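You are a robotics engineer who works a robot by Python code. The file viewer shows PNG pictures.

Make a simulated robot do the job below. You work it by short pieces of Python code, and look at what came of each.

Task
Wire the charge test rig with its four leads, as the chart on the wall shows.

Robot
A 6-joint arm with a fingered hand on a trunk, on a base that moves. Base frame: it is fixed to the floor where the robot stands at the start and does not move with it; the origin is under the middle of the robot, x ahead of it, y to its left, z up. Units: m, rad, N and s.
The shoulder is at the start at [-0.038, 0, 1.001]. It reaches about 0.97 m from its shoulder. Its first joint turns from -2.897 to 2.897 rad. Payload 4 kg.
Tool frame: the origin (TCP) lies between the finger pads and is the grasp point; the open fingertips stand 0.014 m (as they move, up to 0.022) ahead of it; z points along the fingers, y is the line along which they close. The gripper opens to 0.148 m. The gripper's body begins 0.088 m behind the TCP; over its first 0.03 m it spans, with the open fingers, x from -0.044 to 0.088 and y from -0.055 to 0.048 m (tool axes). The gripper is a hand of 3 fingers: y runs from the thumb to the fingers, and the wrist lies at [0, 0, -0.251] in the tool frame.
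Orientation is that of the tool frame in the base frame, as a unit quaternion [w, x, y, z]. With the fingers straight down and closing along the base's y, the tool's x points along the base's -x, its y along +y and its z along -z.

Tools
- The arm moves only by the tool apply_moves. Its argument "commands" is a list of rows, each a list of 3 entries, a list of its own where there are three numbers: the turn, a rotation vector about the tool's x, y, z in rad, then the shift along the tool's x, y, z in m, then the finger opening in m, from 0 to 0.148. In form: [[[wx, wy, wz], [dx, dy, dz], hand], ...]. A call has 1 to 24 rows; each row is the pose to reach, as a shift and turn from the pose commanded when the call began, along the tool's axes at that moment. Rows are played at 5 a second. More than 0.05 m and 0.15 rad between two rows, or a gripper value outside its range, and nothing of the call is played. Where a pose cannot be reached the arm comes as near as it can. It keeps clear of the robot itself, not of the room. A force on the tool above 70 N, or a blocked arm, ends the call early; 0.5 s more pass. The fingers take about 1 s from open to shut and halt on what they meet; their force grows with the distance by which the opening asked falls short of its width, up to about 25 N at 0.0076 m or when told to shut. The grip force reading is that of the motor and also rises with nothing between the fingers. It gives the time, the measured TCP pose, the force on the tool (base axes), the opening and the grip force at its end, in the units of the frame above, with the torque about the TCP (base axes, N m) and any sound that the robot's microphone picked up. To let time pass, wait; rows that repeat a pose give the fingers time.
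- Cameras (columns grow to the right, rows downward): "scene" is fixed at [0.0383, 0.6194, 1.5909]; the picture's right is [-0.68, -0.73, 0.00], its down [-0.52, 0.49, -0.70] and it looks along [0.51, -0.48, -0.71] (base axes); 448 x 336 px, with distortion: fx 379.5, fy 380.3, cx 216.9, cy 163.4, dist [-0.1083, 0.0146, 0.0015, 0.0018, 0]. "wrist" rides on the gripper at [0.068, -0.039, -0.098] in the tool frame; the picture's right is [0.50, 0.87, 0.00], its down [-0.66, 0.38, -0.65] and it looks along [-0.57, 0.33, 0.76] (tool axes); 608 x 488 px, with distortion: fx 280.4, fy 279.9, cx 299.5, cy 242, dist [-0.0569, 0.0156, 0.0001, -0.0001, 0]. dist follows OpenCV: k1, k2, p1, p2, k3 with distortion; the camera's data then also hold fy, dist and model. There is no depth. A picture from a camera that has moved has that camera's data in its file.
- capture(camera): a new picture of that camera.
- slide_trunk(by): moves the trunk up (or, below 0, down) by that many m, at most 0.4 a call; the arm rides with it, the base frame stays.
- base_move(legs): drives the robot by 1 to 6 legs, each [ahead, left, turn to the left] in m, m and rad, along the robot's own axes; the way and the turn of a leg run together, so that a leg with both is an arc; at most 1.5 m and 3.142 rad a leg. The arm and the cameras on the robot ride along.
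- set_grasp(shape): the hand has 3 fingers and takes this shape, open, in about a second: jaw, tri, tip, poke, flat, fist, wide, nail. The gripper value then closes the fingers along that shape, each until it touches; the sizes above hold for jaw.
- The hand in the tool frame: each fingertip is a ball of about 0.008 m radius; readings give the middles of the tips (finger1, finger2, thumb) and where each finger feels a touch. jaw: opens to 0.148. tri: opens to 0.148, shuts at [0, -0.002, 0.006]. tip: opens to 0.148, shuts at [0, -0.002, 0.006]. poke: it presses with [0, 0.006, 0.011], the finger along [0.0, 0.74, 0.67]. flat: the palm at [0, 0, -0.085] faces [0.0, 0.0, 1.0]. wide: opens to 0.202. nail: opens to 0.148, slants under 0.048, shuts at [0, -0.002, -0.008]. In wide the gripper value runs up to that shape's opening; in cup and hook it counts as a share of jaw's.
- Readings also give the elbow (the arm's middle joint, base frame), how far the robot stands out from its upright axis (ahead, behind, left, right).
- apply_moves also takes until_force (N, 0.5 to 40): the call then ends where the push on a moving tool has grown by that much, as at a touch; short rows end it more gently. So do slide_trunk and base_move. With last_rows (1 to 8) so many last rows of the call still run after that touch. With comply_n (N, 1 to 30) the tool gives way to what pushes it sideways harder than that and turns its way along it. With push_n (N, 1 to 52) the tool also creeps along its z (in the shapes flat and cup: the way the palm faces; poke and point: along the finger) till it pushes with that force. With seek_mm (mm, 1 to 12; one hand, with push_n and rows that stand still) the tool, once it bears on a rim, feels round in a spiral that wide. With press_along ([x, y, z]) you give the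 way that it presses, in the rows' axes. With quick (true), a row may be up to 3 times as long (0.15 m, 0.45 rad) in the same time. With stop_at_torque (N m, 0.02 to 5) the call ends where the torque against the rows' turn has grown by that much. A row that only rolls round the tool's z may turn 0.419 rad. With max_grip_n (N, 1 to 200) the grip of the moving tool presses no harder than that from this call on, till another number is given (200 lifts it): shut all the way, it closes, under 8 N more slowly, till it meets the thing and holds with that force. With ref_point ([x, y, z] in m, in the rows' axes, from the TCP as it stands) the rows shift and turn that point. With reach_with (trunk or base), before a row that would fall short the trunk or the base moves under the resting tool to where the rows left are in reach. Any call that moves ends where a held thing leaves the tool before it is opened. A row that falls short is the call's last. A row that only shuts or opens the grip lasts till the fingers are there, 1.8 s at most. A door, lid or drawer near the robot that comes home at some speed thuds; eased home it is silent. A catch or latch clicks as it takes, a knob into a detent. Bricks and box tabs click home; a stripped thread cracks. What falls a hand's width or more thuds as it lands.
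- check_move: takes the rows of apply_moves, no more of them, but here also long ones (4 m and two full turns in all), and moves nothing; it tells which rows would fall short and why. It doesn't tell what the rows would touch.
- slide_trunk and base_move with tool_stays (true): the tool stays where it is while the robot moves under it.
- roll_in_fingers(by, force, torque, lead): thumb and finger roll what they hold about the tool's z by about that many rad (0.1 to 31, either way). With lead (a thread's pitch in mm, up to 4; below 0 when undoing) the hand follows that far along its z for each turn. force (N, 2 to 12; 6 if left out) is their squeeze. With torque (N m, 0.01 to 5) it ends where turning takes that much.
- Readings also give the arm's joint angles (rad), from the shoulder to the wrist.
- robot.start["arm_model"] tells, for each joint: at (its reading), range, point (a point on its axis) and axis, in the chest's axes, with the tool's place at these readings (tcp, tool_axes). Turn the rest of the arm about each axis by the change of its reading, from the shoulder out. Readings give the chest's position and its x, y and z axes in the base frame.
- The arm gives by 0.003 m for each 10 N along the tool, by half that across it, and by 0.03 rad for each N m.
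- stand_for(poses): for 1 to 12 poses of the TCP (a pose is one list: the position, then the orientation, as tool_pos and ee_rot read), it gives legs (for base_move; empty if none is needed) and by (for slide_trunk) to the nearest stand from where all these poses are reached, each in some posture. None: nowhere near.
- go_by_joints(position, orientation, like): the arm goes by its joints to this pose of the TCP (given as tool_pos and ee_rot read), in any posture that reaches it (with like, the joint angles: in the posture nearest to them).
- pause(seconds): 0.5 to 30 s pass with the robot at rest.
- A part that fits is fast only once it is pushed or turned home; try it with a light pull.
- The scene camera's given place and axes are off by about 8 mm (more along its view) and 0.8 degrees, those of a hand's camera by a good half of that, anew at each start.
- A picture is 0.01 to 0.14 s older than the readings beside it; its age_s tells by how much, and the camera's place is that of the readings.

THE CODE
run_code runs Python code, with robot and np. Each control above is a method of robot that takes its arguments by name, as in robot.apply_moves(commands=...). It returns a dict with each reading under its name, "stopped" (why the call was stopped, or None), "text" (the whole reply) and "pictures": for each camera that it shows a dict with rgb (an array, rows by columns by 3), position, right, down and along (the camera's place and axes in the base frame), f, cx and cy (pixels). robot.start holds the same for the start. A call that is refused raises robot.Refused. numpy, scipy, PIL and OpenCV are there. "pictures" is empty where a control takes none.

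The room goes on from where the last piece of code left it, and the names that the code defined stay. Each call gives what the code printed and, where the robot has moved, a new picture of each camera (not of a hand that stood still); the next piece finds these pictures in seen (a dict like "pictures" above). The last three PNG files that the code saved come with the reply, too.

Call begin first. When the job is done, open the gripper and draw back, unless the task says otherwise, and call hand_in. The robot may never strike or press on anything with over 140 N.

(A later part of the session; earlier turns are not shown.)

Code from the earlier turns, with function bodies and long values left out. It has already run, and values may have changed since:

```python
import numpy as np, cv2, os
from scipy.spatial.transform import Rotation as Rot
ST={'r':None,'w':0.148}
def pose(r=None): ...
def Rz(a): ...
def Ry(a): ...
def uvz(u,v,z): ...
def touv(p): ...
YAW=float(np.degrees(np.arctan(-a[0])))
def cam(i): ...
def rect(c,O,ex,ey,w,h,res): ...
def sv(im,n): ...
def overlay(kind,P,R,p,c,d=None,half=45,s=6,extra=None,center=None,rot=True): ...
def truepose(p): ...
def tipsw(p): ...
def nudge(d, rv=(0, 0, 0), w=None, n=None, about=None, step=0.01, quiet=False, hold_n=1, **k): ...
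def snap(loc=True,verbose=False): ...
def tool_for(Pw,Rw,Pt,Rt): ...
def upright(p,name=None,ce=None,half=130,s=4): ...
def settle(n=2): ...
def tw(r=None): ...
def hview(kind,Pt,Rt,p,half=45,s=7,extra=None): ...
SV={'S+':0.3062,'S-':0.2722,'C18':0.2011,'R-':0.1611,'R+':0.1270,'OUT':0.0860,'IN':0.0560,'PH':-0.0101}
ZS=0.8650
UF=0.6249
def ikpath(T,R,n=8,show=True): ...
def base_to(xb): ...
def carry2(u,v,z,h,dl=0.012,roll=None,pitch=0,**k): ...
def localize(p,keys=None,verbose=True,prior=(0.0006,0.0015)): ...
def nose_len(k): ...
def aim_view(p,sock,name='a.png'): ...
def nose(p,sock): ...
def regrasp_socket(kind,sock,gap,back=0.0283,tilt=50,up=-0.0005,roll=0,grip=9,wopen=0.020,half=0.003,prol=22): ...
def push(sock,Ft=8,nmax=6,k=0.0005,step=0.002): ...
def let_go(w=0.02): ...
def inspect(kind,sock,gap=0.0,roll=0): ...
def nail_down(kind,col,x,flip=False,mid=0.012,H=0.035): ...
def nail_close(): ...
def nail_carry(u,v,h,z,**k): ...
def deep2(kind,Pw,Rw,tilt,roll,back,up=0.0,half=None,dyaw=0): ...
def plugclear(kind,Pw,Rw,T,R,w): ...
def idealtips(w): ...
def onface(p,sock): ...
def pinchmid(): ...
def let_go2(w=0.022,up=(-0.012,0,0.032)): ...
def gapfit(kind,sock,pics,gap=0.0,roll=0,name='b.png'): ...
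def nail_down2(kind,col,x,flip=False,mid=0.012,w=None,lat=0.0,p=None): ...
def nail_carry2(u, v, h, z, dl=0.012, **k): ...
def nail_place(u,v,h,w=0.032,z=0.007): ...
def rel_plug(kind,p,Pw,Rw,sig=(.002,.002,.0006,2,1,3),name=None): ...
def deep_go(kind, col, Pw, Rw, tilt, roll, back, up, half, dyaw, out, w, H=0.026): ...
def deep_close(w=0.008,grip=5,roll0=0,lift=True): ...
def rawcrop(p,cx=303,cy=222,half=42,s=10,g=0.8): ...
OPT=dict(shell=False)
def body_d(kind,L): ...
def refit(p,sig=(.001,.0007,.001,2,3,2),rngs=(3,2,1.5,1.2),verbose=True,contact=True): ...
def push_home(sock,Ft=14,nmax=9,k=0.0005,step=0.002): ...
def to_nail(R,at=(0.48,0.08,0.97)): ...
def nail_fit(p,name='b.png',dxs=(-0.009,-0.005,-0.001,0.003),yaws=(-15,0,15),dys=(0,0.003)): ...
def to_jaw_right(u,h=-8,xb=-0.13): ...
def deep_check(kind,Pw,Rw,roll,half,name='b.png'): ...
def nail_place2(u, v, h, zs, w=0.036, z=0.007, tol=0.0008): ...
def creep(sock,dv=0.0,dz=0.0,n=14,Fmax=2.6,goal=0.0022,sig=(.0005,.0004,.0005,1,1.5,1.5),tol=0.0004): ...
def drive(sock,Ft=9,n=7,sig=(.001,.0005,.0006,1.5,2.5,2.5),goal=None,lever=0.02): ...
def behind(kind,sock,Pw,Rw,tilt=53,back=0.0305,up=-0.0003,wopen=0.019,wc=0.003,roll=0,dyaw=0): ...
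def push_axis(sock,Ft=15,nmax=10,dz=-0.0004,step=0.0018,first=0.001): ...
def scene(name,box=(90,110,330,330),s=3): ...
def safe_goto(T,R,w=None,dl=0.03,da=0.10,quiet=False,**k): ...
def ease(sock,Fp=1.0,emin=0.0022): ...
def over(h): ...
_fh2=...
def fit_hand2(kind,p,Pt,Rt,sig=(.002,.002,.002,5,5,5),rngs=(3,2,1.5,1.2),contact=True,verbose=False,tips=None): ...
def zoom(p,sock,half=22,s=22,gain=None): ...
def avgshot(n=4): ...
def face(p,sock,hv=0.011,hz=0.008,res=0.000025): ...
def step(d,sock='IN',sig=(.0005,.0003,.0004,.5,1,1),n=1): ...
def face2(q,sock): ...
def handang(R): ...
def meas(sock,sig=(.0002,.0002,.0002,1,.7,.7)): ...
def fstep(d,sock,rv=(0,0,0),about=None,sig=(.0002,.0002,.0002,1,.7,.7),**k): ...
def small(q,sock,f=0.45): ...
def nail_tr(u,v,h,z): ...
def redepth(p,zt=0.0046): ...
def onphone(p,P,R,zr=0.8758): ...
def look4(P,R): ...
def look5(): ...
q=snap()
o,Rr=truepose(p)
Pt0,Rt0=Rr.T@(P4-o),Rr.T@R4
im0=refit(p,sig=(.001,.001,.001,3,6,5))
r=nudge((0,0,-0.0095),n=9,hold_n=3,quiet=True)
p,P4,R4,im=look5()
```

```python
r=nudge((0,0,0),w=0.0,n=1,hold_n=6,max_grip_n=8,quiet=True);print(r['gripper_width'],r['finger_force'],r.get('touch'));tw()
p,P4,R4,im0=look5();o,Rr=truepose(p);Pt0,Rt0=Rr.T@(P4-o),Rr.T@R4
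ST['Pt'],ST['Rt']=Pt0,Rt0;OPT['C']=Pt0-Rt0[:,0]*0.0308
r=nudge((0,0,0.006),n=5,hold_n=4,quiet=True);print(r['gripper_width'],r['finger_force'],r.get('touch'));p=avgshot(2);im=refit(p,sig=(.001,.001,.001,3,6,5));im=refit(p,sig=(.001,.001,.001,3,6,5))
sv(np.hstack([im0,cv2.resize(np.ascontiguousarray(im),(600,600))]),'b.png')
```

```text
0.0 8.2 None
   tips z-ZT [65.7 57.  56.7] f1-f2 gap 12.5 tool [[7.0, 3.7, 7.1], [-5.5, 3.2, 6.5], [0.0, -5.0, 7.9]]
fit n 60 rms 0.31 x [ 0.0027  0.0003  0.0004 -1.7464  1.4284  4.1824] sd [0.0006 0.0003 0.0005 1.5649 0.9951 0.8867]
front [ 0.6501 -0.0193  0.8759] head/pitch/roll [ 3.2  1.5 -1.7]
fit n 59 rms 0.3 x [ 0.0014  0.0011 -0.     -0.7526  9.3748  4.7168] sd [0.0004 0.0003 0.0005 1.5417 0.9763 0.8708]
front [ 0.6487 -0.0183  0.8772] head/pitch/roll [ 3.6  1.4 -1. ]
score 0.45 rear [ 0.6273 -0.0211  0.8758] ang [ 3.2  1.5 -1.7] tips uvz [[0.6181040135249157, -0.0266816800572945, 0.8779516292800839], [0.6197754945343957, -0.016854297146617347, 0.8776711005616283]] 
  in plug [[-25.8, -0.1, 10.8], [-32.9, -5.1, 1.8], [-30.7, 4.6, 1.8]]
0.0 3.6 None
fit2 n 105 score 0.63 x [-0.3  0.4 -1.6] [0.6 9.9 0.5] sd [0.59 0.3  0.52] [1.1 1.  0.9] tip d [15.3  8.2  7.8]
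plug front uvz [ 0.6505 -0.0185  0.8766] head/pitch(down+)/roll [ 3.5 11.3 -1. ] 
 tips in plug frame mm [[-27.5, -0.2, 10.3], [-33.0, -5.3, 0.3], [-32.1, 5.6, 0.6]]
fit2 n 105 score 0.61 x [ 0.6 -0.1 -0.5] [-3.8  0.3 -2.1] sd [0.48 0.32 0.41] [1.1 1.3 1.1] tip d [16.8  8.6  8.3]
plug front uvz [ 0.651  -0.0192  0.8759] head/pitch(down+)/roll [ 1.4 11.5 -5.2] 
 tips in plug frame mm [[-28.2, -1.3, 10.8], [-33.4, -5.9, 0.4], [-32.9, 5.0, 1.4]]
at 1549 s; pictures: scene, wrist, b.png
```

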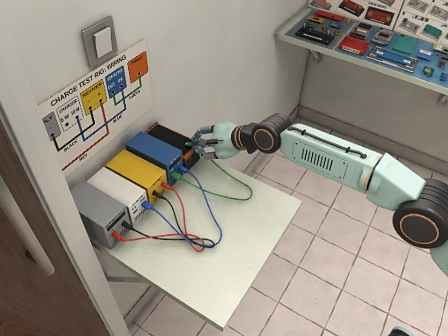

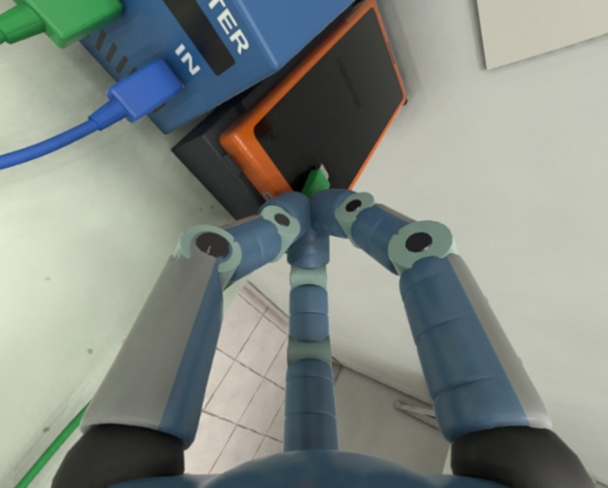

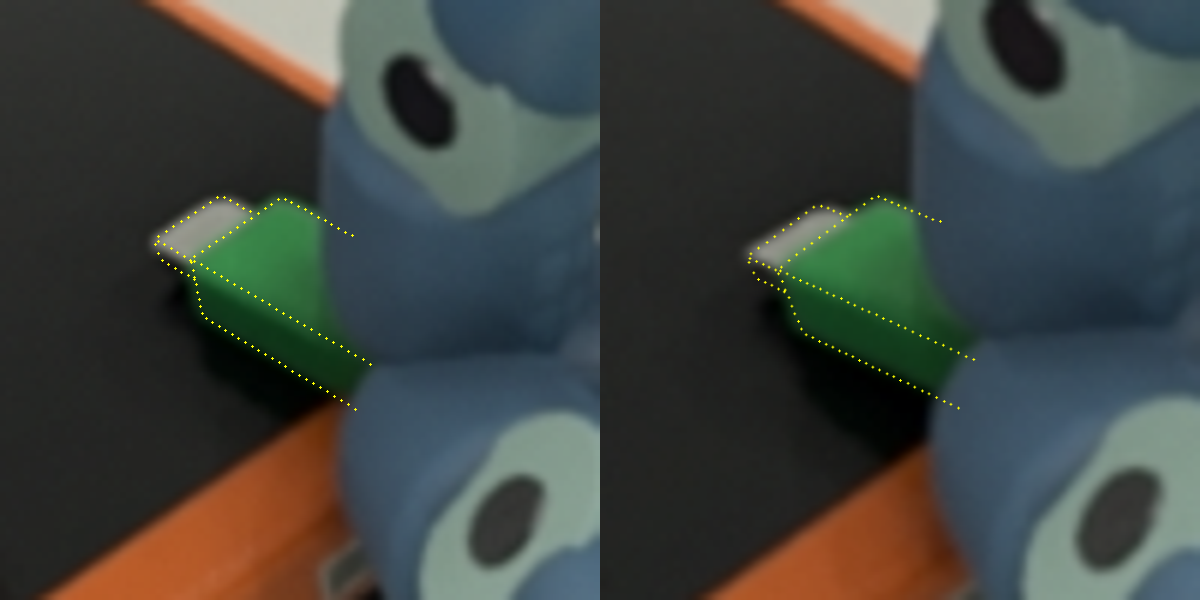

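```python
r=nudge((0,0,-0.0065),n=6,hold_n=2,quiet=True)
rear=uvz(0.6273,-0.0205,0.8758);p,P4,R4,im0=look5()
du=0.6217-touv(P4-R4[:,0]*0.0233)[0];print(du)
r=nudge((du,0,0),n=6,hold_n=3,quiet=True);print(np.round(touv(r['mean force']),1))
rear=uvz(0.6217,-0.0205,0.8758);p,P4,R4,im=look5();sv(np.hstack([im0,im]),'b.png')
```

```text
fit n 61 rms 0.32 x [-0.0006  0.0005  0.0001 -1.7424  0.827   3.4212] sd [0.0006 0.0003 0.0005 1.6045 1.0282 0.9041]
front [ 0.65   -0.0197  0.8757] head/pitch/roll [ 2.4  0.9 -1.7]
fit n 64 rms 0.32 x [ 0.0005  0.0008 -0.0001  0.3269 -0.1275 -2.0438] sd [0.0006 0.0004 0.0006 2.7404 2.8693 1.5656]
front [ 0.6508 -0.0205  0.8791] head/pitch/roll [-3.1 -8.1  0.6]
score 0.47 rear [ 0.6269 -0.0209  0.8758] ang [ 2.4  0.9 -1.7] tips uvz [[0.6173687008293802, -0.02627815095184214, 0.8781175971606173], [0.6186031541902488, -0.01635719536571962, 0.8780899356706894]] 
  in plug [[-26.1, 0.1, 11.0], [-33.1, -5.1, 2.0], [-31.5, 4.8, 2.3]]
-0.005238841148095585
[ 0.  -0.3  0.2]
fit n 61 rms 0.32 x [ 0.0011  0.0001  0.0003 -1.6802  0.3598  3.8879] sd [0.0006 0.0003 0.0005 1.6007 1.0027 0.9031]
front [ 0.6461 -0.02    0.876 ] head/pitch/roll [ 2.9  0.4 -1.7]
fit n 59 rms 0.32 x [-0.0001  0.0008 -0.0001 -0.8835  8.2529  4.4199] sd [0.0004 0.0003 0.0005 1.5654 0.9829 0.8821]
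front [ 0.6448 -0.0192  0.8772] head/pitch/roll [ 3.3  0.3 -1.2]
score 0.46 rear [ 0.6231 -0.0215  0.8758] ang [ 2.9  0.4 -1.7] tips uvz [[0.614371169564345, -0.027635054729372093, 0.8784864462560663], [0.6152570374906285, -0.01717939685764951, 0.8776236273372496]] 
  in plug [[-25.5, -0.1, 10.5], [-32.4, -5.7, 2.5], [-31.0, 4.7, 1.9]]
at 1553 s; pictures: scene, wrist, b.png
```

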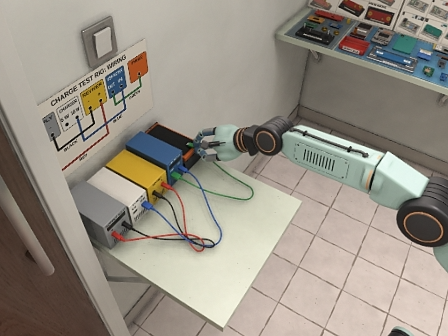

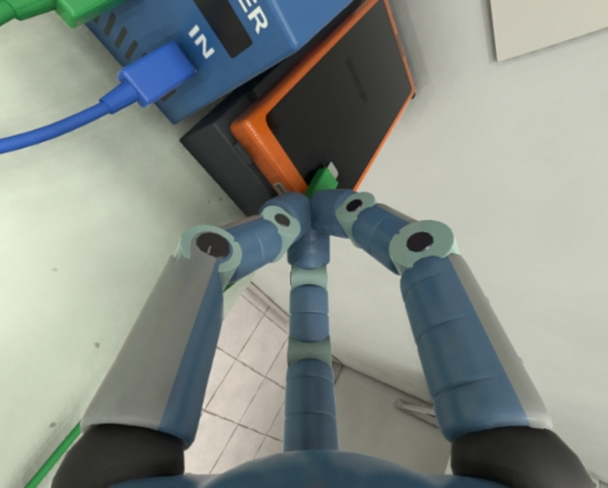

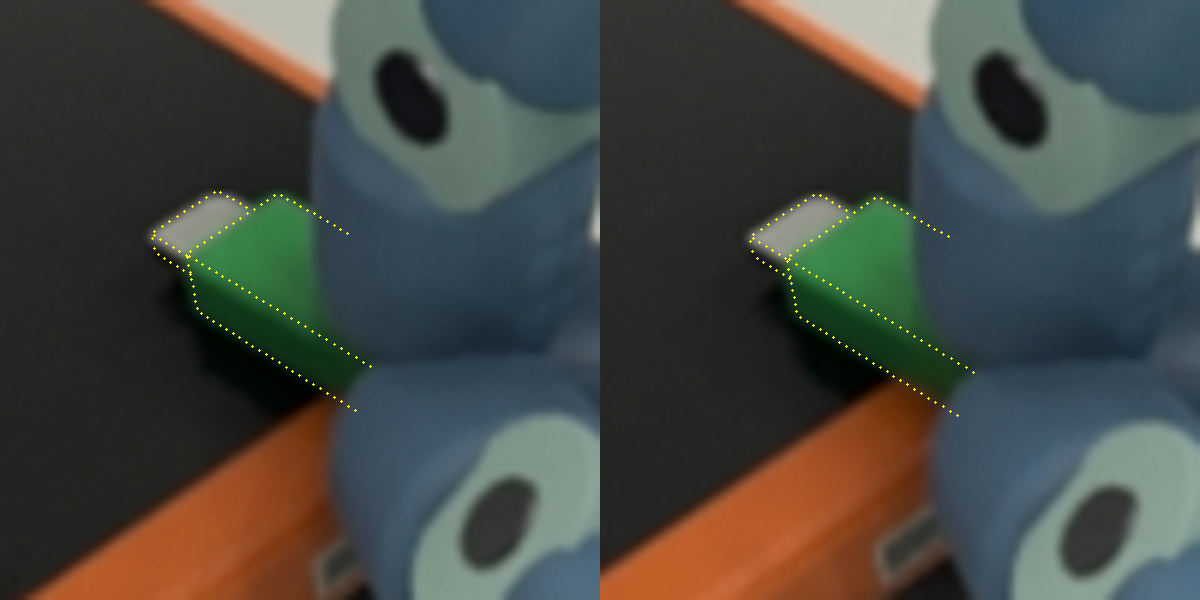

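```python
r=nudge((0,0,0),w=0.0055,n=1,hold_n=5,max_grip_n=3,quiet=True);print(r['gripper_width'],r['finger_force']);tw()
rear=uvz(0.6225,-0.0212,0.8758);p,P4,R4,im0=look5()
du=0.6217-touv(P4-R4[:,0]*0.0233)[0];print(du)
if du<-0.0005: r=nudge((du,0,0),n=2,hold_n=3,quiet=True)
r=nudge((0,0,0),w=0.0135,n=1,hold_n=5,quiet=True);print(r['gripper_width'],r.get('touch'))
rear=uvz(0.6217,-0.0212,0.8758);p,P4,R4,im=look5();sv(np.hstack([im0,im]),'b.png')
```

```text
0.0064 0.1
   tips z-ZT [68.5 55.8 55.3] f1-f2 gap 18.8 tool [[8.6, 5.2, 6.1], [-10.2, 6.4, 6.0], [-0.1, -11.1, 6.8]]
fit n 69 rms 0.32 x [ 0.0007 -0.0004 -0.      0.8473 -4.815  -0.1341] sd [0.0005 0.0004 0.0005 2.2646 1.5786 1.0504]
front [ 0.6465 -0.022   0.8768] head/pitch/roll [-1.2 -4.8  0.9]
fit n 68 rms 0.3 x [-0.0009  0.0006 -0.0002  0.4358 -0.1949  1.4697] sd [0.0004 0.0003 0.0005 2.3833 1.4699 0.9928]
front [ 0.6447 -0.0207  0.8788] head/pitch/roll [ 0.5 -8.2  0.2]
score 0.19 rear [ 0.6214 -0.0207  0.8758] ang [ 0.5 -8.2  0.2] tips uvz [[0.6121220081604689, -0.032208466494617304, 0.8759232509335173], [0.6130498625654168, -0.012014171134547327, 0.8754441673150593]] 
  in plug [[-21.5, -1.1, 12.7], [-32.6, -11.4, 1.5], [-31.6, 8.8, 0.8]]
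0.0002601491779745668
0.0138 None
fit n 87 rms 0.31 x [-0.0024 -0.0005  0.0002 -1.6654 -0.5717  2.634 ] sd [0.0004 0.0003 0.0004 1.6513 0.6693 0.5583]
front [ 0.6425 -0.0215  0.8761] head/pitch/roll [ 1.6 -0.5 -1.7]
fit n 87 rms 0.32 x [-0.0029 -0.     -0.0003 -1.7559  7.7431  2.4509] sd [0.0003 0.0003 0.0005 1.7146 0.6408 0.5377]
front [ 0.642  -0.0211  0.8768] head/pitch/roll [ 1.3 -0.2 -1.9]
score 0.51 rear [ 0.6193 -0.0223  0.8758] ang [ 1.6 -0.5 -1.7] tips uvz [[0.6108863515958526, -0.03433278206672927, 0.8747415552152527], [0.6116039895033891, -0.008960752594690313, 0.874900036455955]] 
  in plug [[-18.8, 0.4, 16.7], [-32.1, -11.8, -1.3], [-30.6, 13.5, -0.4]]
at 1556 s; pictures: scene, wrist, b.png
```

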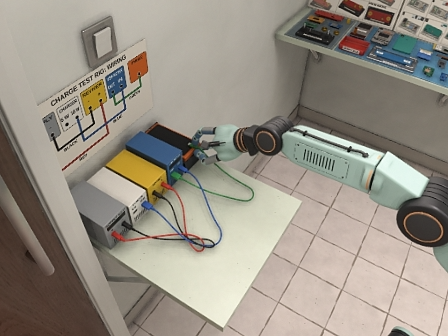

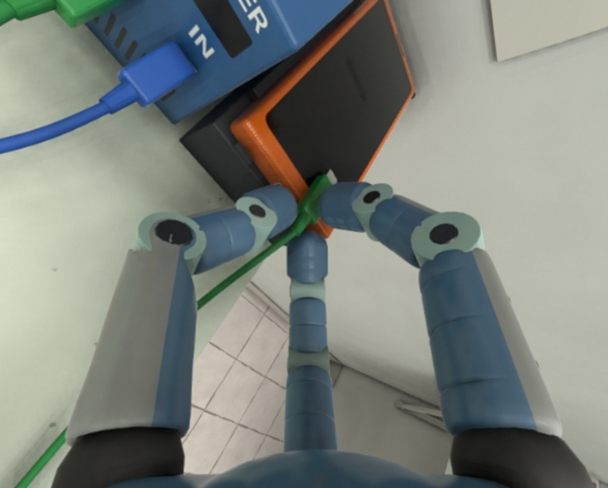

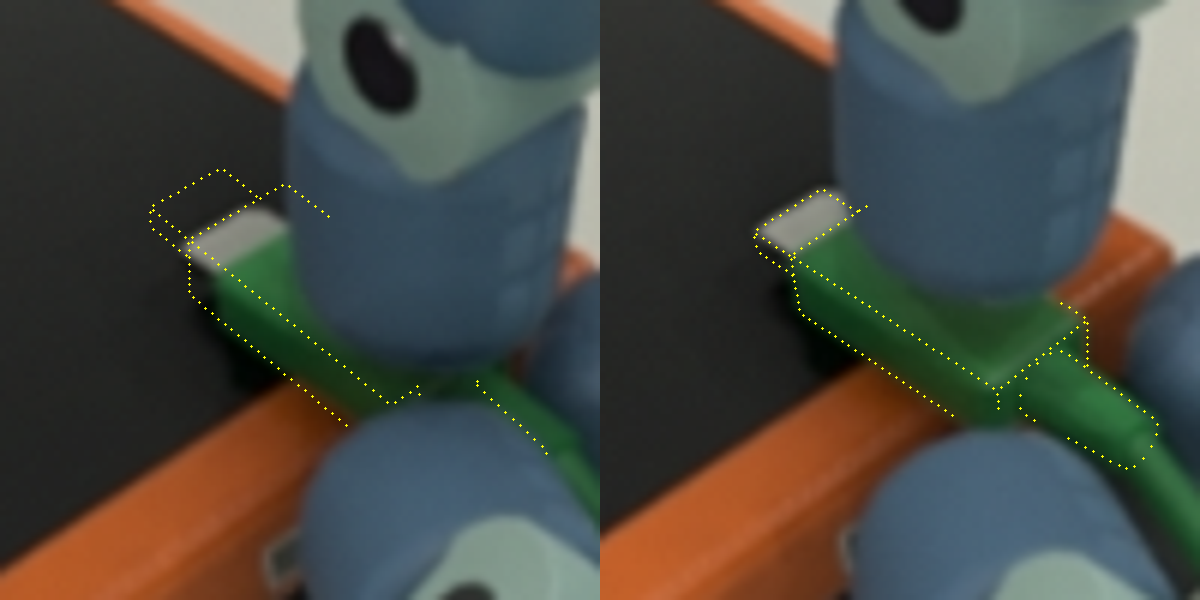

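```python
ZR=0.8738
def onphone(p,P,R,zr=None):
    b=P-R[:,0]*0.0233;c=cam(p)['position'];ray=b-c;return P+ray*((zr or ZR)-b[2])/ray[2]
def look6():
    global rear
    p=avgshot(2);localize(p,verbose=False);best=None;o,Rr=truepose(p)
    for pit,du in ((0,0),(-8,0),(0,0.002),(0,-0.002)):
        Rq=Rz(YAW+1)@Ry(pit);Pq=rear+uvz(du,0,0)+Rq[:,0]*0.0233
        Pt,Rt,s=_fh2('C',p,Rr.T@(Pq-o),Rr.T@Rq,sig=(.002,.002,.0004,3,4,3),rngs=(4,2.5,1.5,1.2),contact=False)
        if best is None or s>best[0]: best=(s,o+Rr@Pt,Rr@Rt)
    s,P,R=best;P=onphone(p,P,R);rear=P-R[:,0]*0.0233;L=(o+np.array(p['tips'])@Rr.T-P)@R*1000
    print('score',round(s,2),'rear',touv(rear),'ang',np.round(Rot.from_matrix(Rz(YAW).T@R).as_euler('ZYX',degrees=True),1),'tips uvz',np.round(tipsw(p)[1:],4).tolist(),'\n  in plug',np.round(L,1).tolist())
    return p,P,R,np.rot90(overlay('C',P,R,p,cam(p),None,50,6,rot=False)),(L[1]+L[2])/2
rear=uvz(0.6208,-0.0238,ZR)
p,P4,R4,im0,m=look6()
d=(np.array([-30.3,1.0,-2.6])-m)/1000;print(np.round(d*1000,1))
r=nudge(d,n=5,hold_n=3,quiet=True);print(np.round(touv(r['mean force']),1),r.get('touch'))
p,P4,R4,im,m=look6();sv(np.hstack([im0,im]),'b.png')
```

```text
score 0.51 rear [ 0.6207 -0.0237  0.8738] ang [ 2.5 -1.5 -2.6] tips uvz [[0.6109, -0.0343, 0.8747], [0.6116, -0.009, 0.8749]] 
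  in plug [[-19.8, 1.5, 18.7], [-33.5, -10.2, 0.7], [-31.7, 15.1, 2.0]]
[ 2.3 -1.4 -4. ]
[ 0.3  0.1 -0.2] None
score 0.49 rear [ 0.6204 -0.0233  0.8738] ang [ 2.1 -1.7 -2.2] tips uvz [[0.6132, -0.0356, 0.8701], [0.6139, -0.0103, 0.8703]] 
  in plug [[-17.4, 0.0, 13.9], [-31.1, -11.9, -3.9], [-29.5, 13.4, -2.8]]
at 1558 s; pictures: scene, wrist, b.png
```

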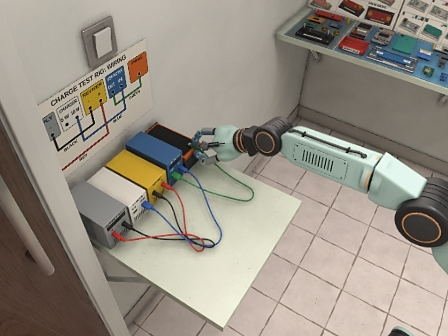

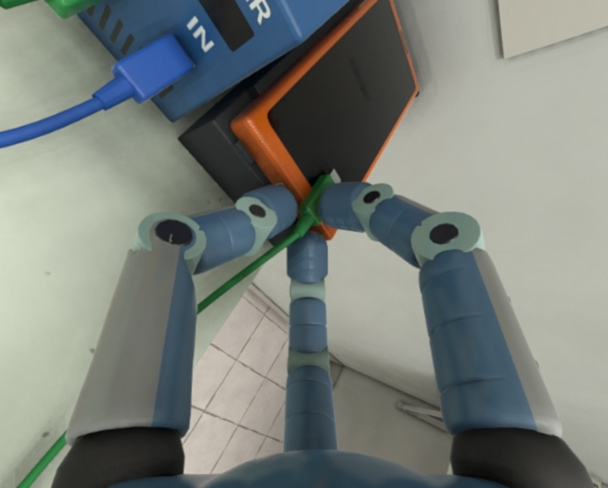

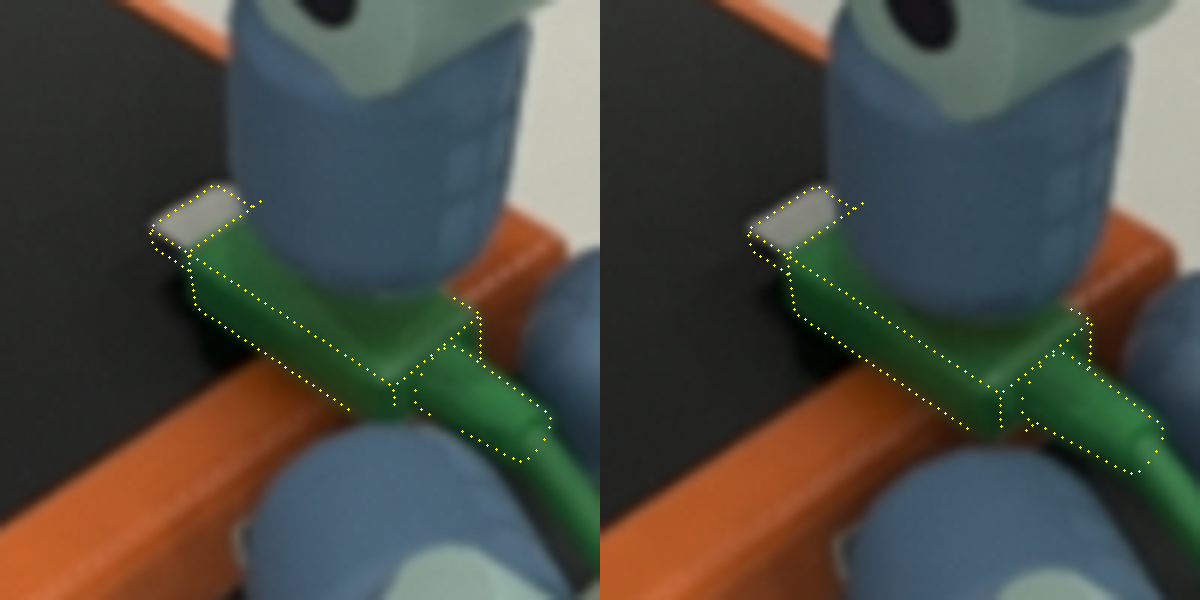

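```python
r=nudge((0,0,0),w=0.0095,n=1,hold_n=4,max_grip_n=3,quiet=True);print(r['gripper_width'],r['finger_force'],r.get('touch'))
r=nudge((0,0,0),w=0.0055,n=1,hold_n=5,max_grip_n=3,quiet=True);print(r['gripper_width'],r['finger_force'],r.get('touch'),np.round(touv(r['mean force']),1));tw()
rear=rear+uvz(0.001,0,0)
p,P4,R4,im0,m=look6();o,Rr=truepose(p);Pt0,Rt0=Rr.T@(P4-o),Rr.T@R4
ST['Pt'],ST['Rt']=Pt0,Rt0;OPT['C']=Pt0-Rt0[:,0]*0.0308
r=nudge((0,0,0.006),n=5,hold_n=4,quiet=True);print(r['gripper_width'],r['finger_force'],r.get('touch'));p=avgshot(2);im=refit(p,sig=(.001,.001,.001,3,6,5));im=refit(p,sig=(.001,.001,.001,3,6,5))
sv(np.hstack([im0,cv2.resize(np.ascontiguousarray(im),(600,600))]),'b.png')
```

```text
0.0119 2.6 [[0.0037, 0.002, 0.007], [-0.0032, 0.0039, 0.0095], None]
0.0119 2.8 [[0.0045, 0.0016, 0.008], [-0.0034, 0.0036, 0.0103], None] [ 0.2 -0.1  0.4]
   tips z-ZT [65.  51.8 51.3] f1-f2 gap 17.5 tool [[9.2, 5.6, 3.9], [-8.3, 4.9, 4.8], [-0.6, -10.9, 3.8]]
score 0.6 rear [ 0.621  -0.0237  0.8738] ang [ 1.6 -1.7  0.2] tips uvz [[0.614, -0.0313, 0.8728], [0.6127, -0.0137, 0.8723]] 
  in plug [[-21.6, 0.4, 12.1], [-30.5, -7.4, -0.8], [-31.3, 10.1, -1.2]]
0.0119 3.0 [[0.0042, 0.0018, 0.008], [-0.0031, 0.0038, 0.0101], [0.002, -0.0069, 0.0101]]
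fit2 n 116 score 0.56 x [-0.1  0.3 -0.5] [2.9 3.2 0.5] sd [0.35 0.28 0.38] [1.1 0.7 0.6] tip d [16.3  8.2  7.8]
plug front uvz [ 0.6439 -0.021   0.8793] head/pitch(down+)/roll [2.2 1.5 3. ] 
 tips in plug frame mm [[-22.2, 0.8, 12.2], [-30.5, -7.7, -0.8], [-31.1, 9.9, -2.2]]
fit2 n 114 score 0.56 x [-0. -0. -0.] [ 0.6 -0.1  0.1] sd [0.36 0.3  0.35] [1.2 0.7 0.6] tip d [16.7  8.1  7.8]
plug front uvz [ 0.6439 -0.021   0.8793] head/pitch(down+)/roll [2.3 1.4 3.6] 
 tips in plug frame mm [[-22.2, 0.9, 12.3], [-30.5, -7.6, -0.6], [-31.1, 9.9, -2.2]]
at 1563 s; pictures: scene, wrist, b.png
```

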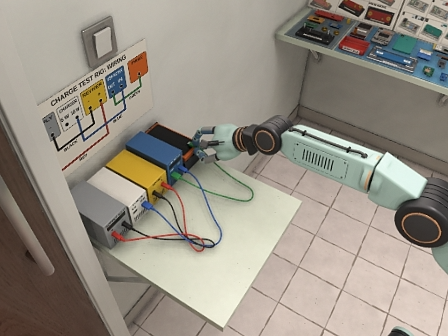

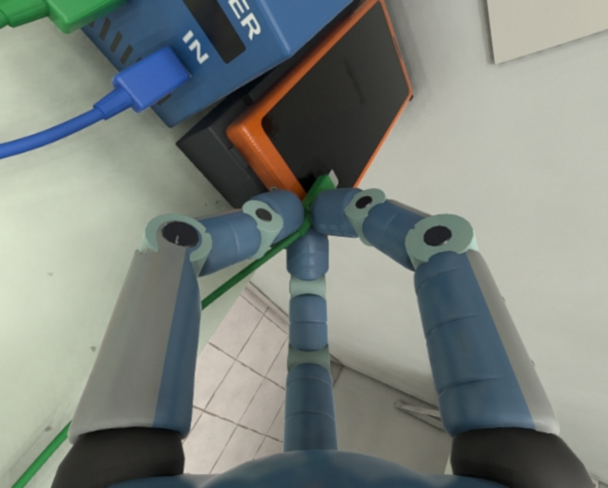

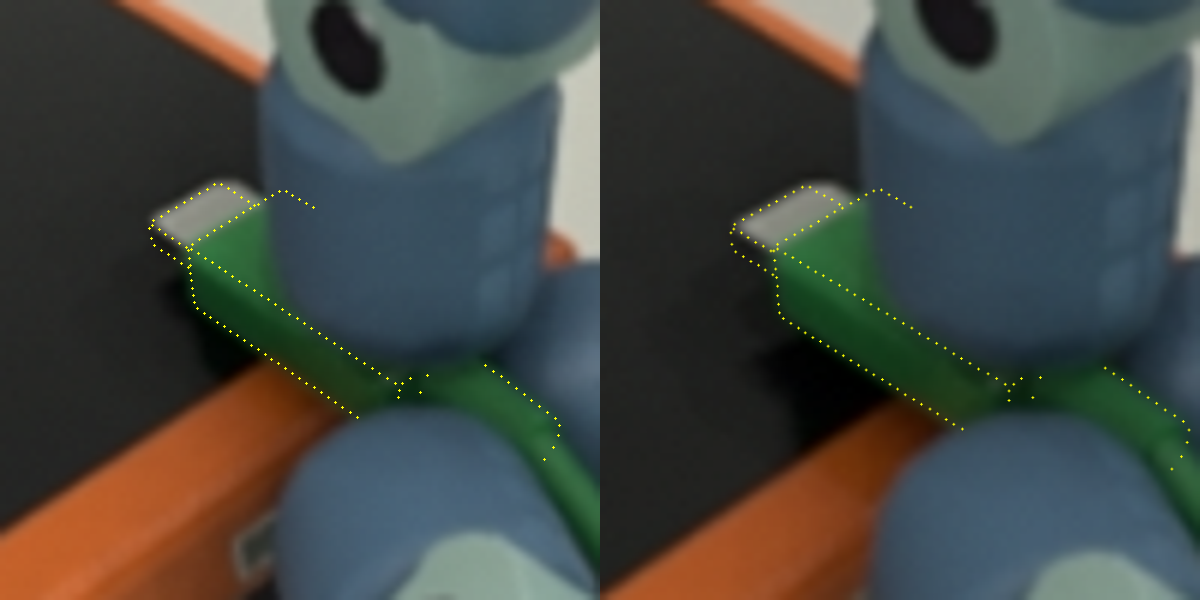

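```python
r=nudge((-0.040,0.003,0.001),n=10,hold_n=2,quiet=True);print(r['gripper_width'],r['finger_force'],r['joint angles'])
p=avgshot(2);localize(p);refit(p,sig=(.0007,.0007,.0007,3,3,3))
T,R=tool_for(uvz(UF-0.0066-0.014,SV['PH'],ZS),Rz(YAW),ST['Pt'],ST['Rt']);print(handang(R),np.round(ikpath(T,R,3,False),2))
carry2(UF-0.0066-0.014,SV['PH'],ZS,0,dl=0.004,quiet=True);r=settle(3);print(r['joint angles'],np.round(touv(r['mean force']),1),r.get('touch'))
q=avgshot(3);localize(q);refit(q,sig=(.0005,.0005,.0005,2,2,2));aim_view(q,'PH','b.png');sv(face(q,'PH',hv=0.02,hz=0.016,res=0.00004),'a.png')
```

```text
0.0119 3.3 [-0.119, 0.562, 0.0, 1.054, 0.211, 0.337, 0.763]
loc face 2 specks 0 median px 0.21 dx [-0.4  0.1 -0.3  0.   0.5 -0.1]
fit2 n 115 score 0.6 x [ 0.  -0.  -0.1] [-0.3  0.6 -0.1] sd [0.32 0.26 0.3 ] [1.1 0.6 0.6] tip d [16.6  8.2  7.8]
plug front uvz [ 0.6026 -0.0204  0.88  ] head/pitch(down+)/roll [2.2 2.1 3.3] 
 tips in plug frame mm [[-22.4, 0.8, 12.3], [-30.5, -7.6, -0.8], [-31.1, 9.9, -2.2]]
[-2.6 -7.  -3.3] [[-0.13  0.56  0.    1.07  0.13  0.3   0.84]
 [-0.15  0.56  0.    1.1   0.02  0.26  0.94]
 [-0.16  0.56  0.    1.12 -0.14  0.22  1.08]]
[-0.164, 0.562, 0.0, 1.127, -0.129, 0.213, 1.073] [ 0.1 -0.2  0.1] [None, [-0.0031, 0.0038, 0.0096], None]
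loc face 3 specks 0 median px 0.25 dx [ 0.9  0.2 -0.6  1.7  0.4 -0.1]
fit2 n 115 score 0.6 x [ 0. -0. -0.] [ 0.2  0.5 -0.2] sd [0.27 0.22 0.25] [1.  0.6 0.5] tip d [16.5  8.2  7.8]
plug front uvz [ 0.605  -0.0083  0.8643] head/pitch(down+)/roll [0.2 0.5 0.2] 
 tips in plug frame mm [[-22.5, 0.9, 12.2], [-30.5, -7.7, -0.8], [-31.1, 9.8, -2.4]]
nose gap/dv/dz mm [-13.33   1.81  -0.77]
at 1568 s; pictures: scene, wrist, b.png, a.png
```

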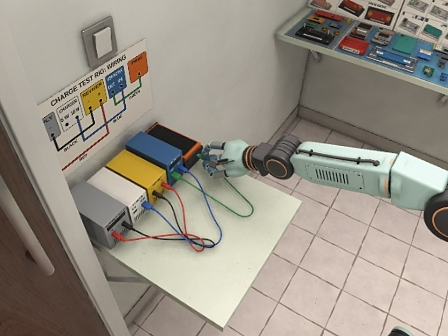

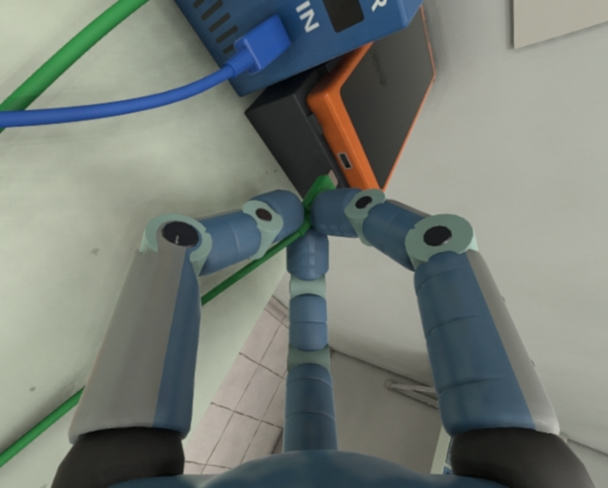

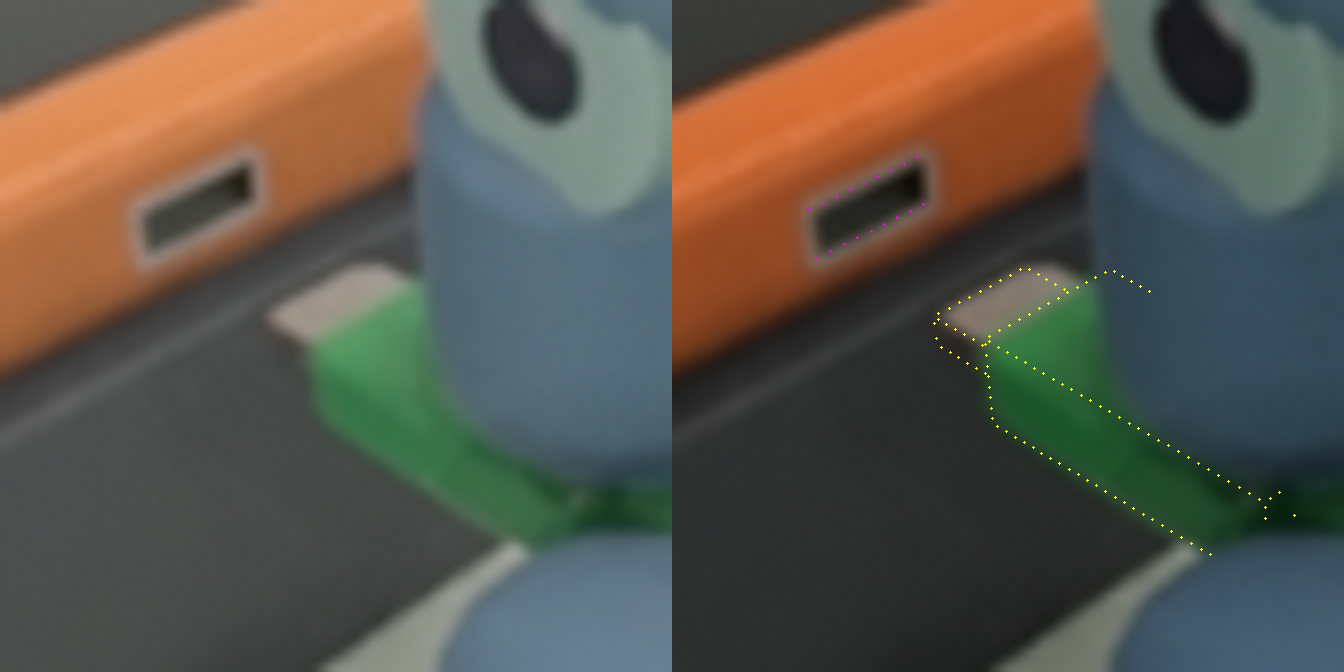

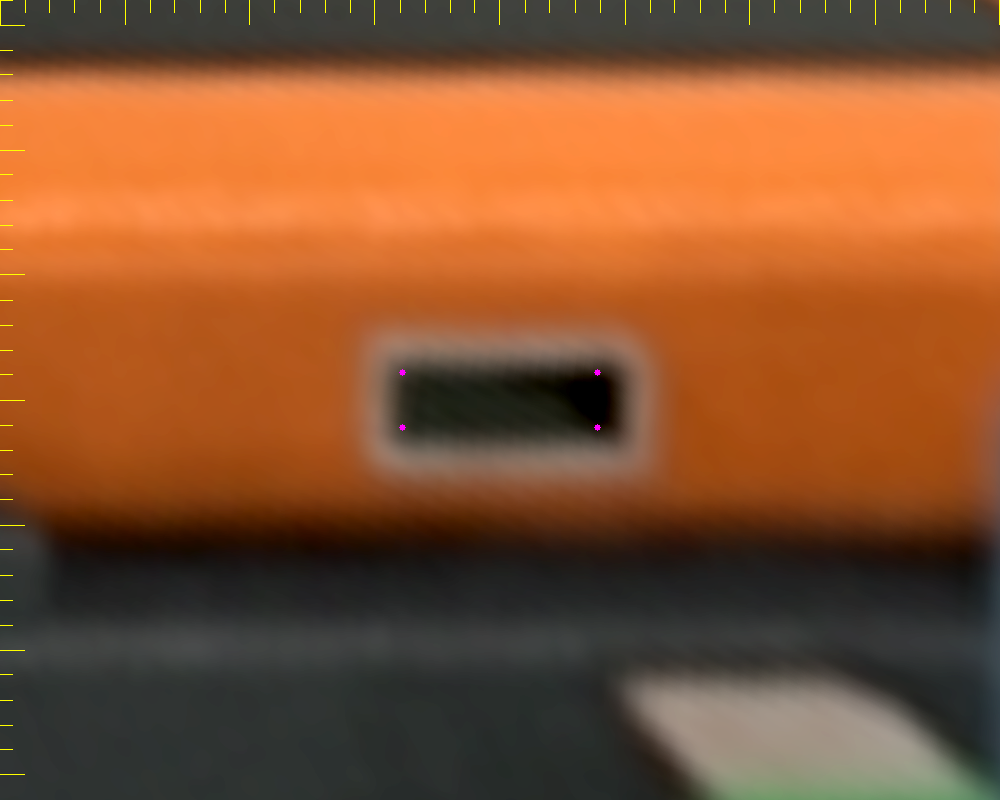

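```python
base_to(-0.292);r=settle(2);print(r['joint angles'],r['gripper_width'],r['finger_force'])
def slot_off(q,sock='PH'):
    # offset (left,up) of the slot's rim from where the camera model puts it, from the upper half of the rim
    res=0.00005;hv,hz=0.009,0.006
    im=rect(cam(q),uvz(UF,SV[sock]+hv,ZS+hz),uvz(0,-1,0),uvz(0,0,-1),2*hv,2*hz,res).astype(np.float32)[...,2]
    if 'tpl' not in OPT: OPT['tpl']=im[int((hz-0.0042)/res):int((hz-0.0009)/res),int((hv-0.0068)/res):int((hv+0.0068)/res)].copy()
    m=cv2.matchTemplate(im,OPT['tpl'],cv2.TM_CCOEFF_NORMED);y,x=np.unravel_index(m.argmax(),m.shape)
    return np.array([-(x-int((hv-0.0068)/res))*res,-(y-int((hz-0.0042)/res))*res]),float(m.max())
print(slot_off(q))
def meas(sock,sig=(.0002,.0002,.0002,1,.7,.7)):
    q=avgshot(2);refit(q,sig=sig,verbose=False);e,N,Rw,o=nose(q,sock);so,sc=slot_off(q);
    if sc>0.75: e=e-np.r_[0,so]
    print('   slot off',np.round(so*1000,2),round(sc,2),end=' ')
    return q,e,Rot.from_matrix(Rz(YAW).T@Rw).as_euler('ZYX',degrees=True),N+pose()[0]-o
OPT['shell']=False
q,e,a,N=meas('PH');print(np.round(e*1000,2),np.round(a,1));goal=np.array([0.0004,0.0002]);ims=[]
q,e,a,N,F=fstep((-0.008-e[0],goal[0]-e[1],goal[1]-e[2]),'PH',rv=(1.5,0,0),about=N);ims.append(small(q,'PH'))
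q,e,a,N,F=fstep((-0.005-e[0],0.9*(goal[0]-e[1]),0.9*(goal[1]-e[2])),'PH');ims.append(small(q,'PH'))
q,e,a,N,F=fstep((-0.0028-e[0],0.8*(goal[0]-e[1]),0.8*(goal[1]-e[2])),'PH');ims.append(small(q,'PH'))
sv(np.hstack(ims),'a.png')
```

```text
base [-0.292, -0.0016, 0.009] None
[-0.155, 0.668, 0.0, 0.925, -0.063, 0.311, 1.005] 0.0119 3.0
(array([0., 0.]), 0.9999997615814209)
   slot off [ 0.05 -0.05] 0.98 [-12.28   1.12  -0.48] [0.3 0.8 0.3]
   slot off [0.   0.05] 0.98 d [ 4.3 -0.7  0.7] F [-0.1 -0.1 -0. ] nose [-7.32 -0.07  0.82] [0.4 0.7 1.9] ff 2.6 0.0119 []
   slot off [0.  0.1] 0.97 d [ 2.3  0.4 -0.6] F [ 0.1 -0.1 -0.3] nose [-5.46  1.08  0.36] [0.3 0.7 1.9] ff 3.1 0.0119 []
   slot off [-0.15  0.  ] 0.96 d [ 2.7 -0.5 -0.1] F [ 0.1  0.4 -0.4] nose [-2.18  0.53 -0.43] [0.3 0.5 2.1] ff 3.1 0.0119 []
at 1573 s; pictures: scene, wrist, a.png
```

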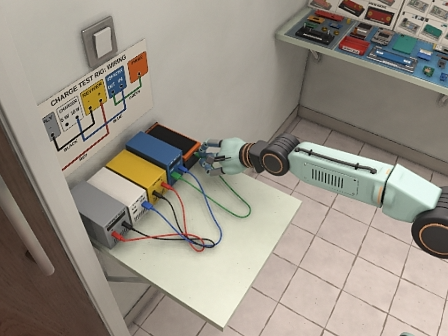

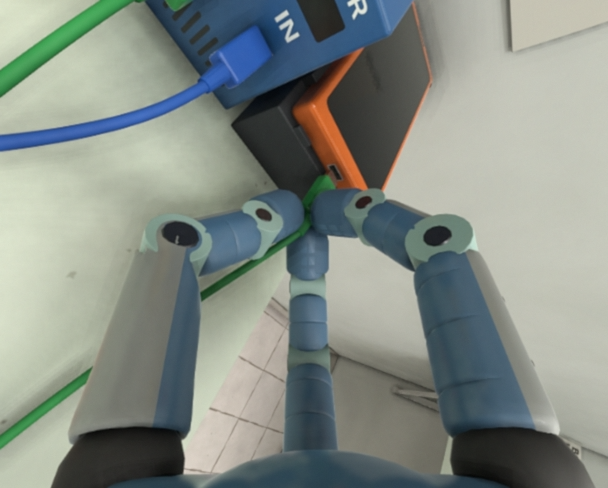

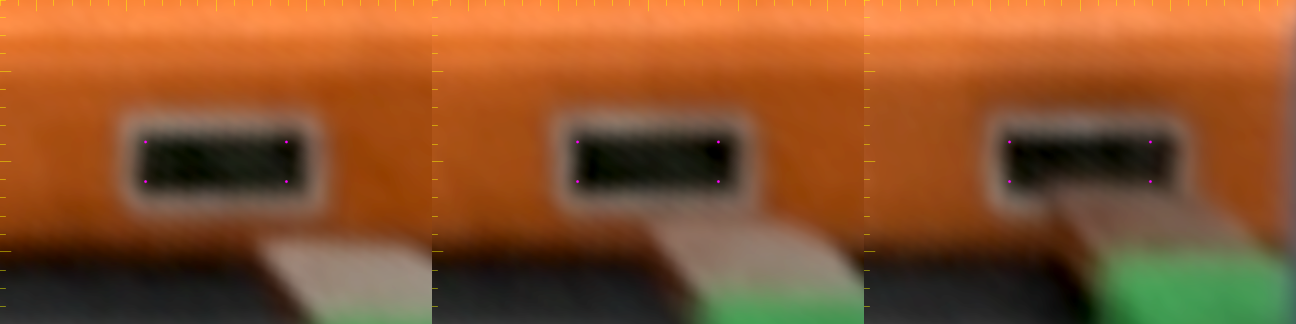

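```python
goal=np.array([0.0007,0.0002]);ims=[]
for i in range(4):
    lat=goal-e[1:]
    if np.abs(lat).max()<0.00035 and e[0]>-0.0022: break
    q,e,a,N,F=fstep((np.clip(-0.0016-e[0],-0.0003,0.001),0.9*lat[0],0.9*lat[1]),'PH');ims.append(small(q,'PH',0.38))
sv(np.hstack(ims),'a.png')
```

```text
slot off [-0.2  0. ] 0.96 d [0.6 0.2 0.6] F [ 0.2 -0.1 -0.1] nose [-2.24  0.63 -0.32] [0.4 0.4 2. ] ff 3.0 0.0119 []
   slot off [0.05 0.15] 0.96 d [0.6 0.1 0.5] F [ 0.   0.2 -0.2] nose [-1.42 -0.5   0.38] [0.4 0.3 2. ] ff 3.0 0.0119 []
   slot off [-0.15  0.  ] 0.97 d [-0.2  1.1 -0.2] F [-0.2 -0.3  0.2] nose [-2.25  0.57  0.6 ] [0.4 0.4 2. ] ff 2.6 0.0119 []
   slot off [-0.35  0.1 ] 0.95 d [ 0.7  0.1 -0.4] F [-0.9  0.1 -0.2] nose [-0.96  1.52  0.09] [-0.1  0.5  1.9] ff 3.1 0.012 []
at 1578 s; pictures: scene, wrist, a.png
```

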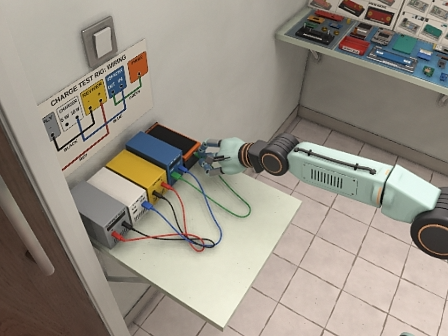

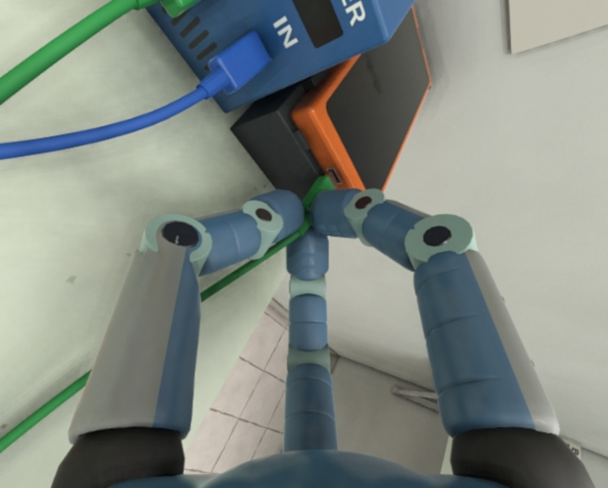

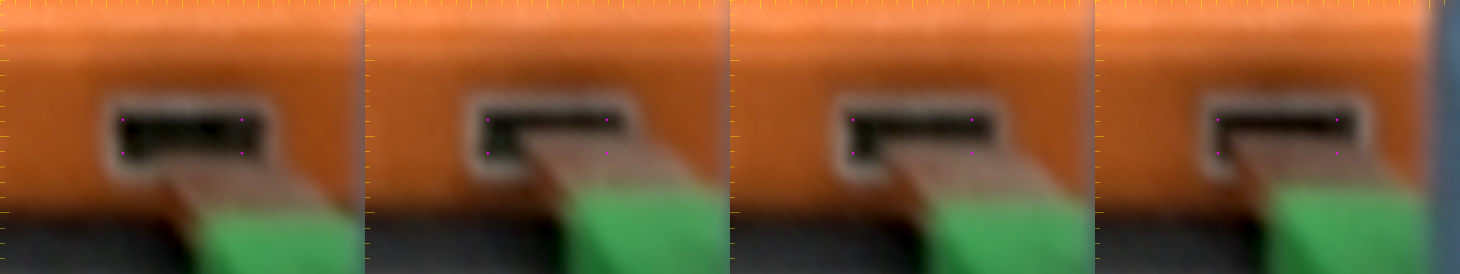

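```python
ims=[]
for i in range(4):
    q,e,a,N,F=fstep((0.0011,-0.0003 if i==0 else 0,0),'PH',sig=(.0008,.0003,.0003,2,1,1));ims.append(small(q,'PH'));print('    tips',np.round((np.array(q['tips'])-ST['Pt'])@ST['Rt']*1000,1).tolist())
    if F[0]<-4.5: break
sv(np.hstack(ims),'a.png');sv(np.ascontiguousarray(hview('C',ST['Pt'],ST['Rt'],q)),'b.png')
```

```text
slot off [-0.35  0.  ] 0.94 d [ 1.1 -0.3  0. ] F [-1.   0.3  0.1] nose [-0.72  0.99 -0.03] [1.  1.6 3. ] ff 3.4 0.012 []
    tips [[-22.8, 1.2, 12.5], [-30.6, -7.6, -0.6], [-31.0, 9.9, -2.6]]
   slot off [-0.35  0.  ] 0.94 d [1.1 0.  0. ] F [-1.3  0.  -0.1] nose [-0.75  1.12 -0.08] [1.3 1.8 3.5] ff 2.4 0.012 []
    tips [[-22.9, 1.3, 12.5], [-30.7, -7.5, -0.5], [-30.9, 9.9, -2.7]]
   slot off [-0.6  0.1] 0.91 d [1.1 0.  0. ] F [-2.5  0.  -0. ] nose [0.25 1.44 0.01] [0.1 0.9 3.6] ff 3.2 0.0121 []
    tips [[-22.4, 1.3, 12.6], [-31.1, -6.3, -0.1], [-30.8, 9.8, -2.4]]
   slot off [-0.2   0.05] 0.9 d [1.1 0.  0. ] F [-4.1  0.4  0.1] nose [ 0.89  0.99 -0.11] [0.6 1.5 4.5] ff 3.3 0.0122 []
    tips [[-22.1, 1.5, 12.7], [-30.8, -6.3, 0.0], [-30.4, 9.8, -2.5]]
at 1582 s; pictures: scene, wrist, a.png, b.png
```

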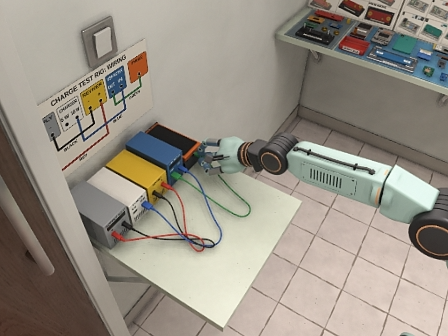

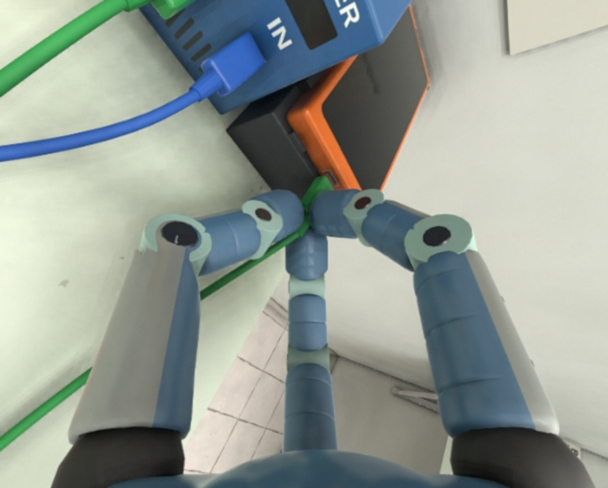

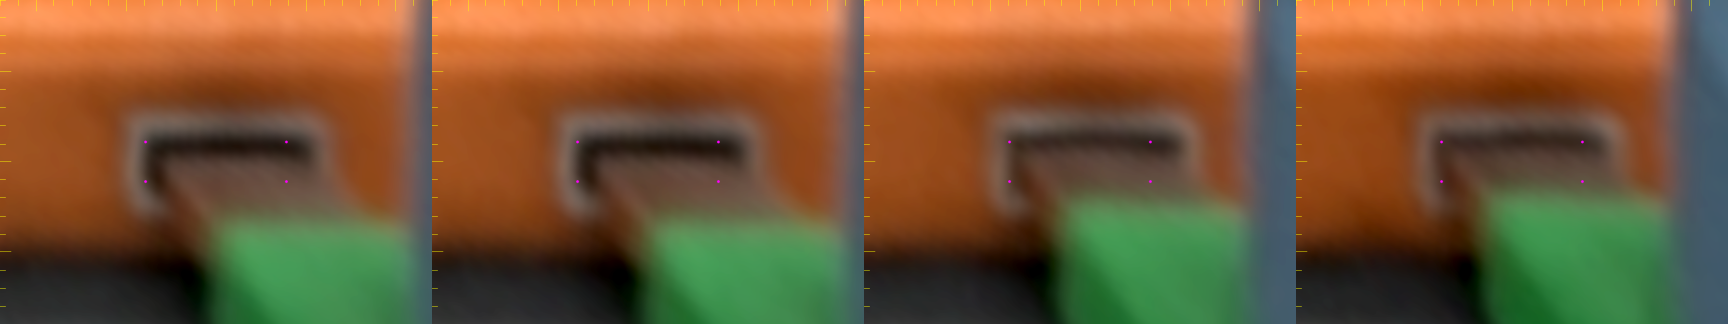

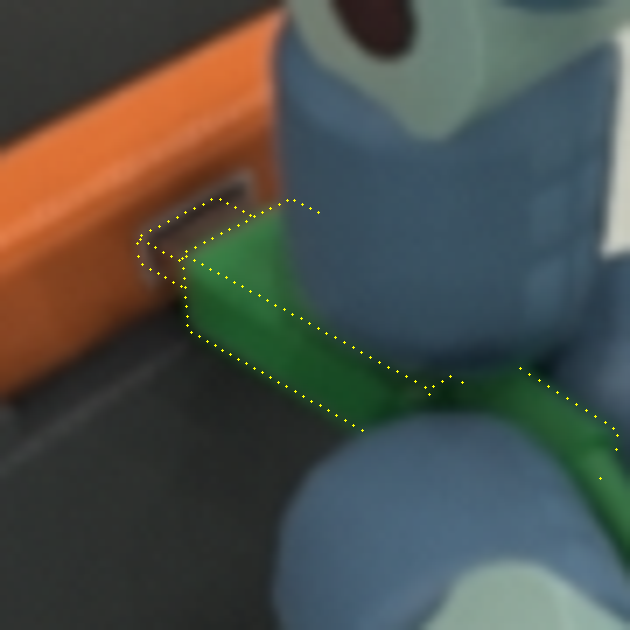

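```python
ims=[];heard=False
for i in range(5):
    q,e,a,N,F=fstep((0.0012,0,0.0001 if i<2 else 0),'PH',rv=(-1.2 if i<2 else 0,0,0),about=N,sig=(.0008,.0003,.0003,2,1,1));ims.append(small(q,'PH',0.38));L=(np.array(q['tips'])-ST['Pt'])@ST['Rt']*1000;print('    tips',np.round(L,1).tolist())
    heard|='hear' in ST['r']['text']
    if heard or F[0]<-10 or L[2,1]-L[1,1]>19.5: break
sv(np.hstack(ims),'a.png');sv(np.ascontiguousarray(hview('C',ST['Pt'],ST['Rt'],q)),'b.png')
```

```text
slot off [0.3 0.1] 0.84 d [1.2 0.  0.1] F [-5.9  0.3 -0. ] nose [ 2.2   0.31 -0.59] [0.2 2.2 5.9] ff 2.8 0.0126 []
    tips [[-21.6, 2.0, 13.0], [-30.2, -6.4, 0.6], [-29.9, 9.5, -2.6]]
   slot off [1.7 0.1] 0.54 d [1.2 0.  0.1] F [-6.8 -0.1  0.1] nose [ 2.45  0.84 -0.23] [-0.6  1.7  5.7] ff 3.3 0.0126 []
    tips [[-20.9, 2.2, 13.1], [-29.6, -6.4, 1.0], [-29.5, 9.4, -2.5]]
   slot off [1.9 0.1] 0.54 d [1.2 0.  0. ] F [-8.2  0.6 -0.5] nose [ 2.68  0.58 -0.5 ] [-1.   1.2  6.5] ff 3.7 0.0127 []
    tips [[-20.8, 2.4, 13.3], [-29.9, -7.7, -0.7], [-29.5, 9.4, -2.4]]
   slot off [2.15 0.05] 0.39 d [1.2 0.  0. ] F [-9.   0.5 -0.3] nose [ 3.54  0.59 -0.4 ] [-1.9  1.6  8. ] ff 3.0 0.0129 []
    tips [[-20.6, 2.8, 13.5], [-29.4, -6.6, 0.7], [-29.3, 9.8, -3.2]]
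   slot off [ 0.35 -0.15] 0.29 d [1.2 0.  0. ] F [-8.2  0.7 -0.4] nose [ 6.49 -0.09 -0.99] [-2.3  1.3  9.6] ff 3.0 0.013 ['heard: snap']
    tips [[-21.1, 3.2, 13.6], [-30.0, -6.7, 1.2], [-28.3, 10.1, -3.5]]
at 1588 s; pictures: scene, wrist, a.png, b.png
```

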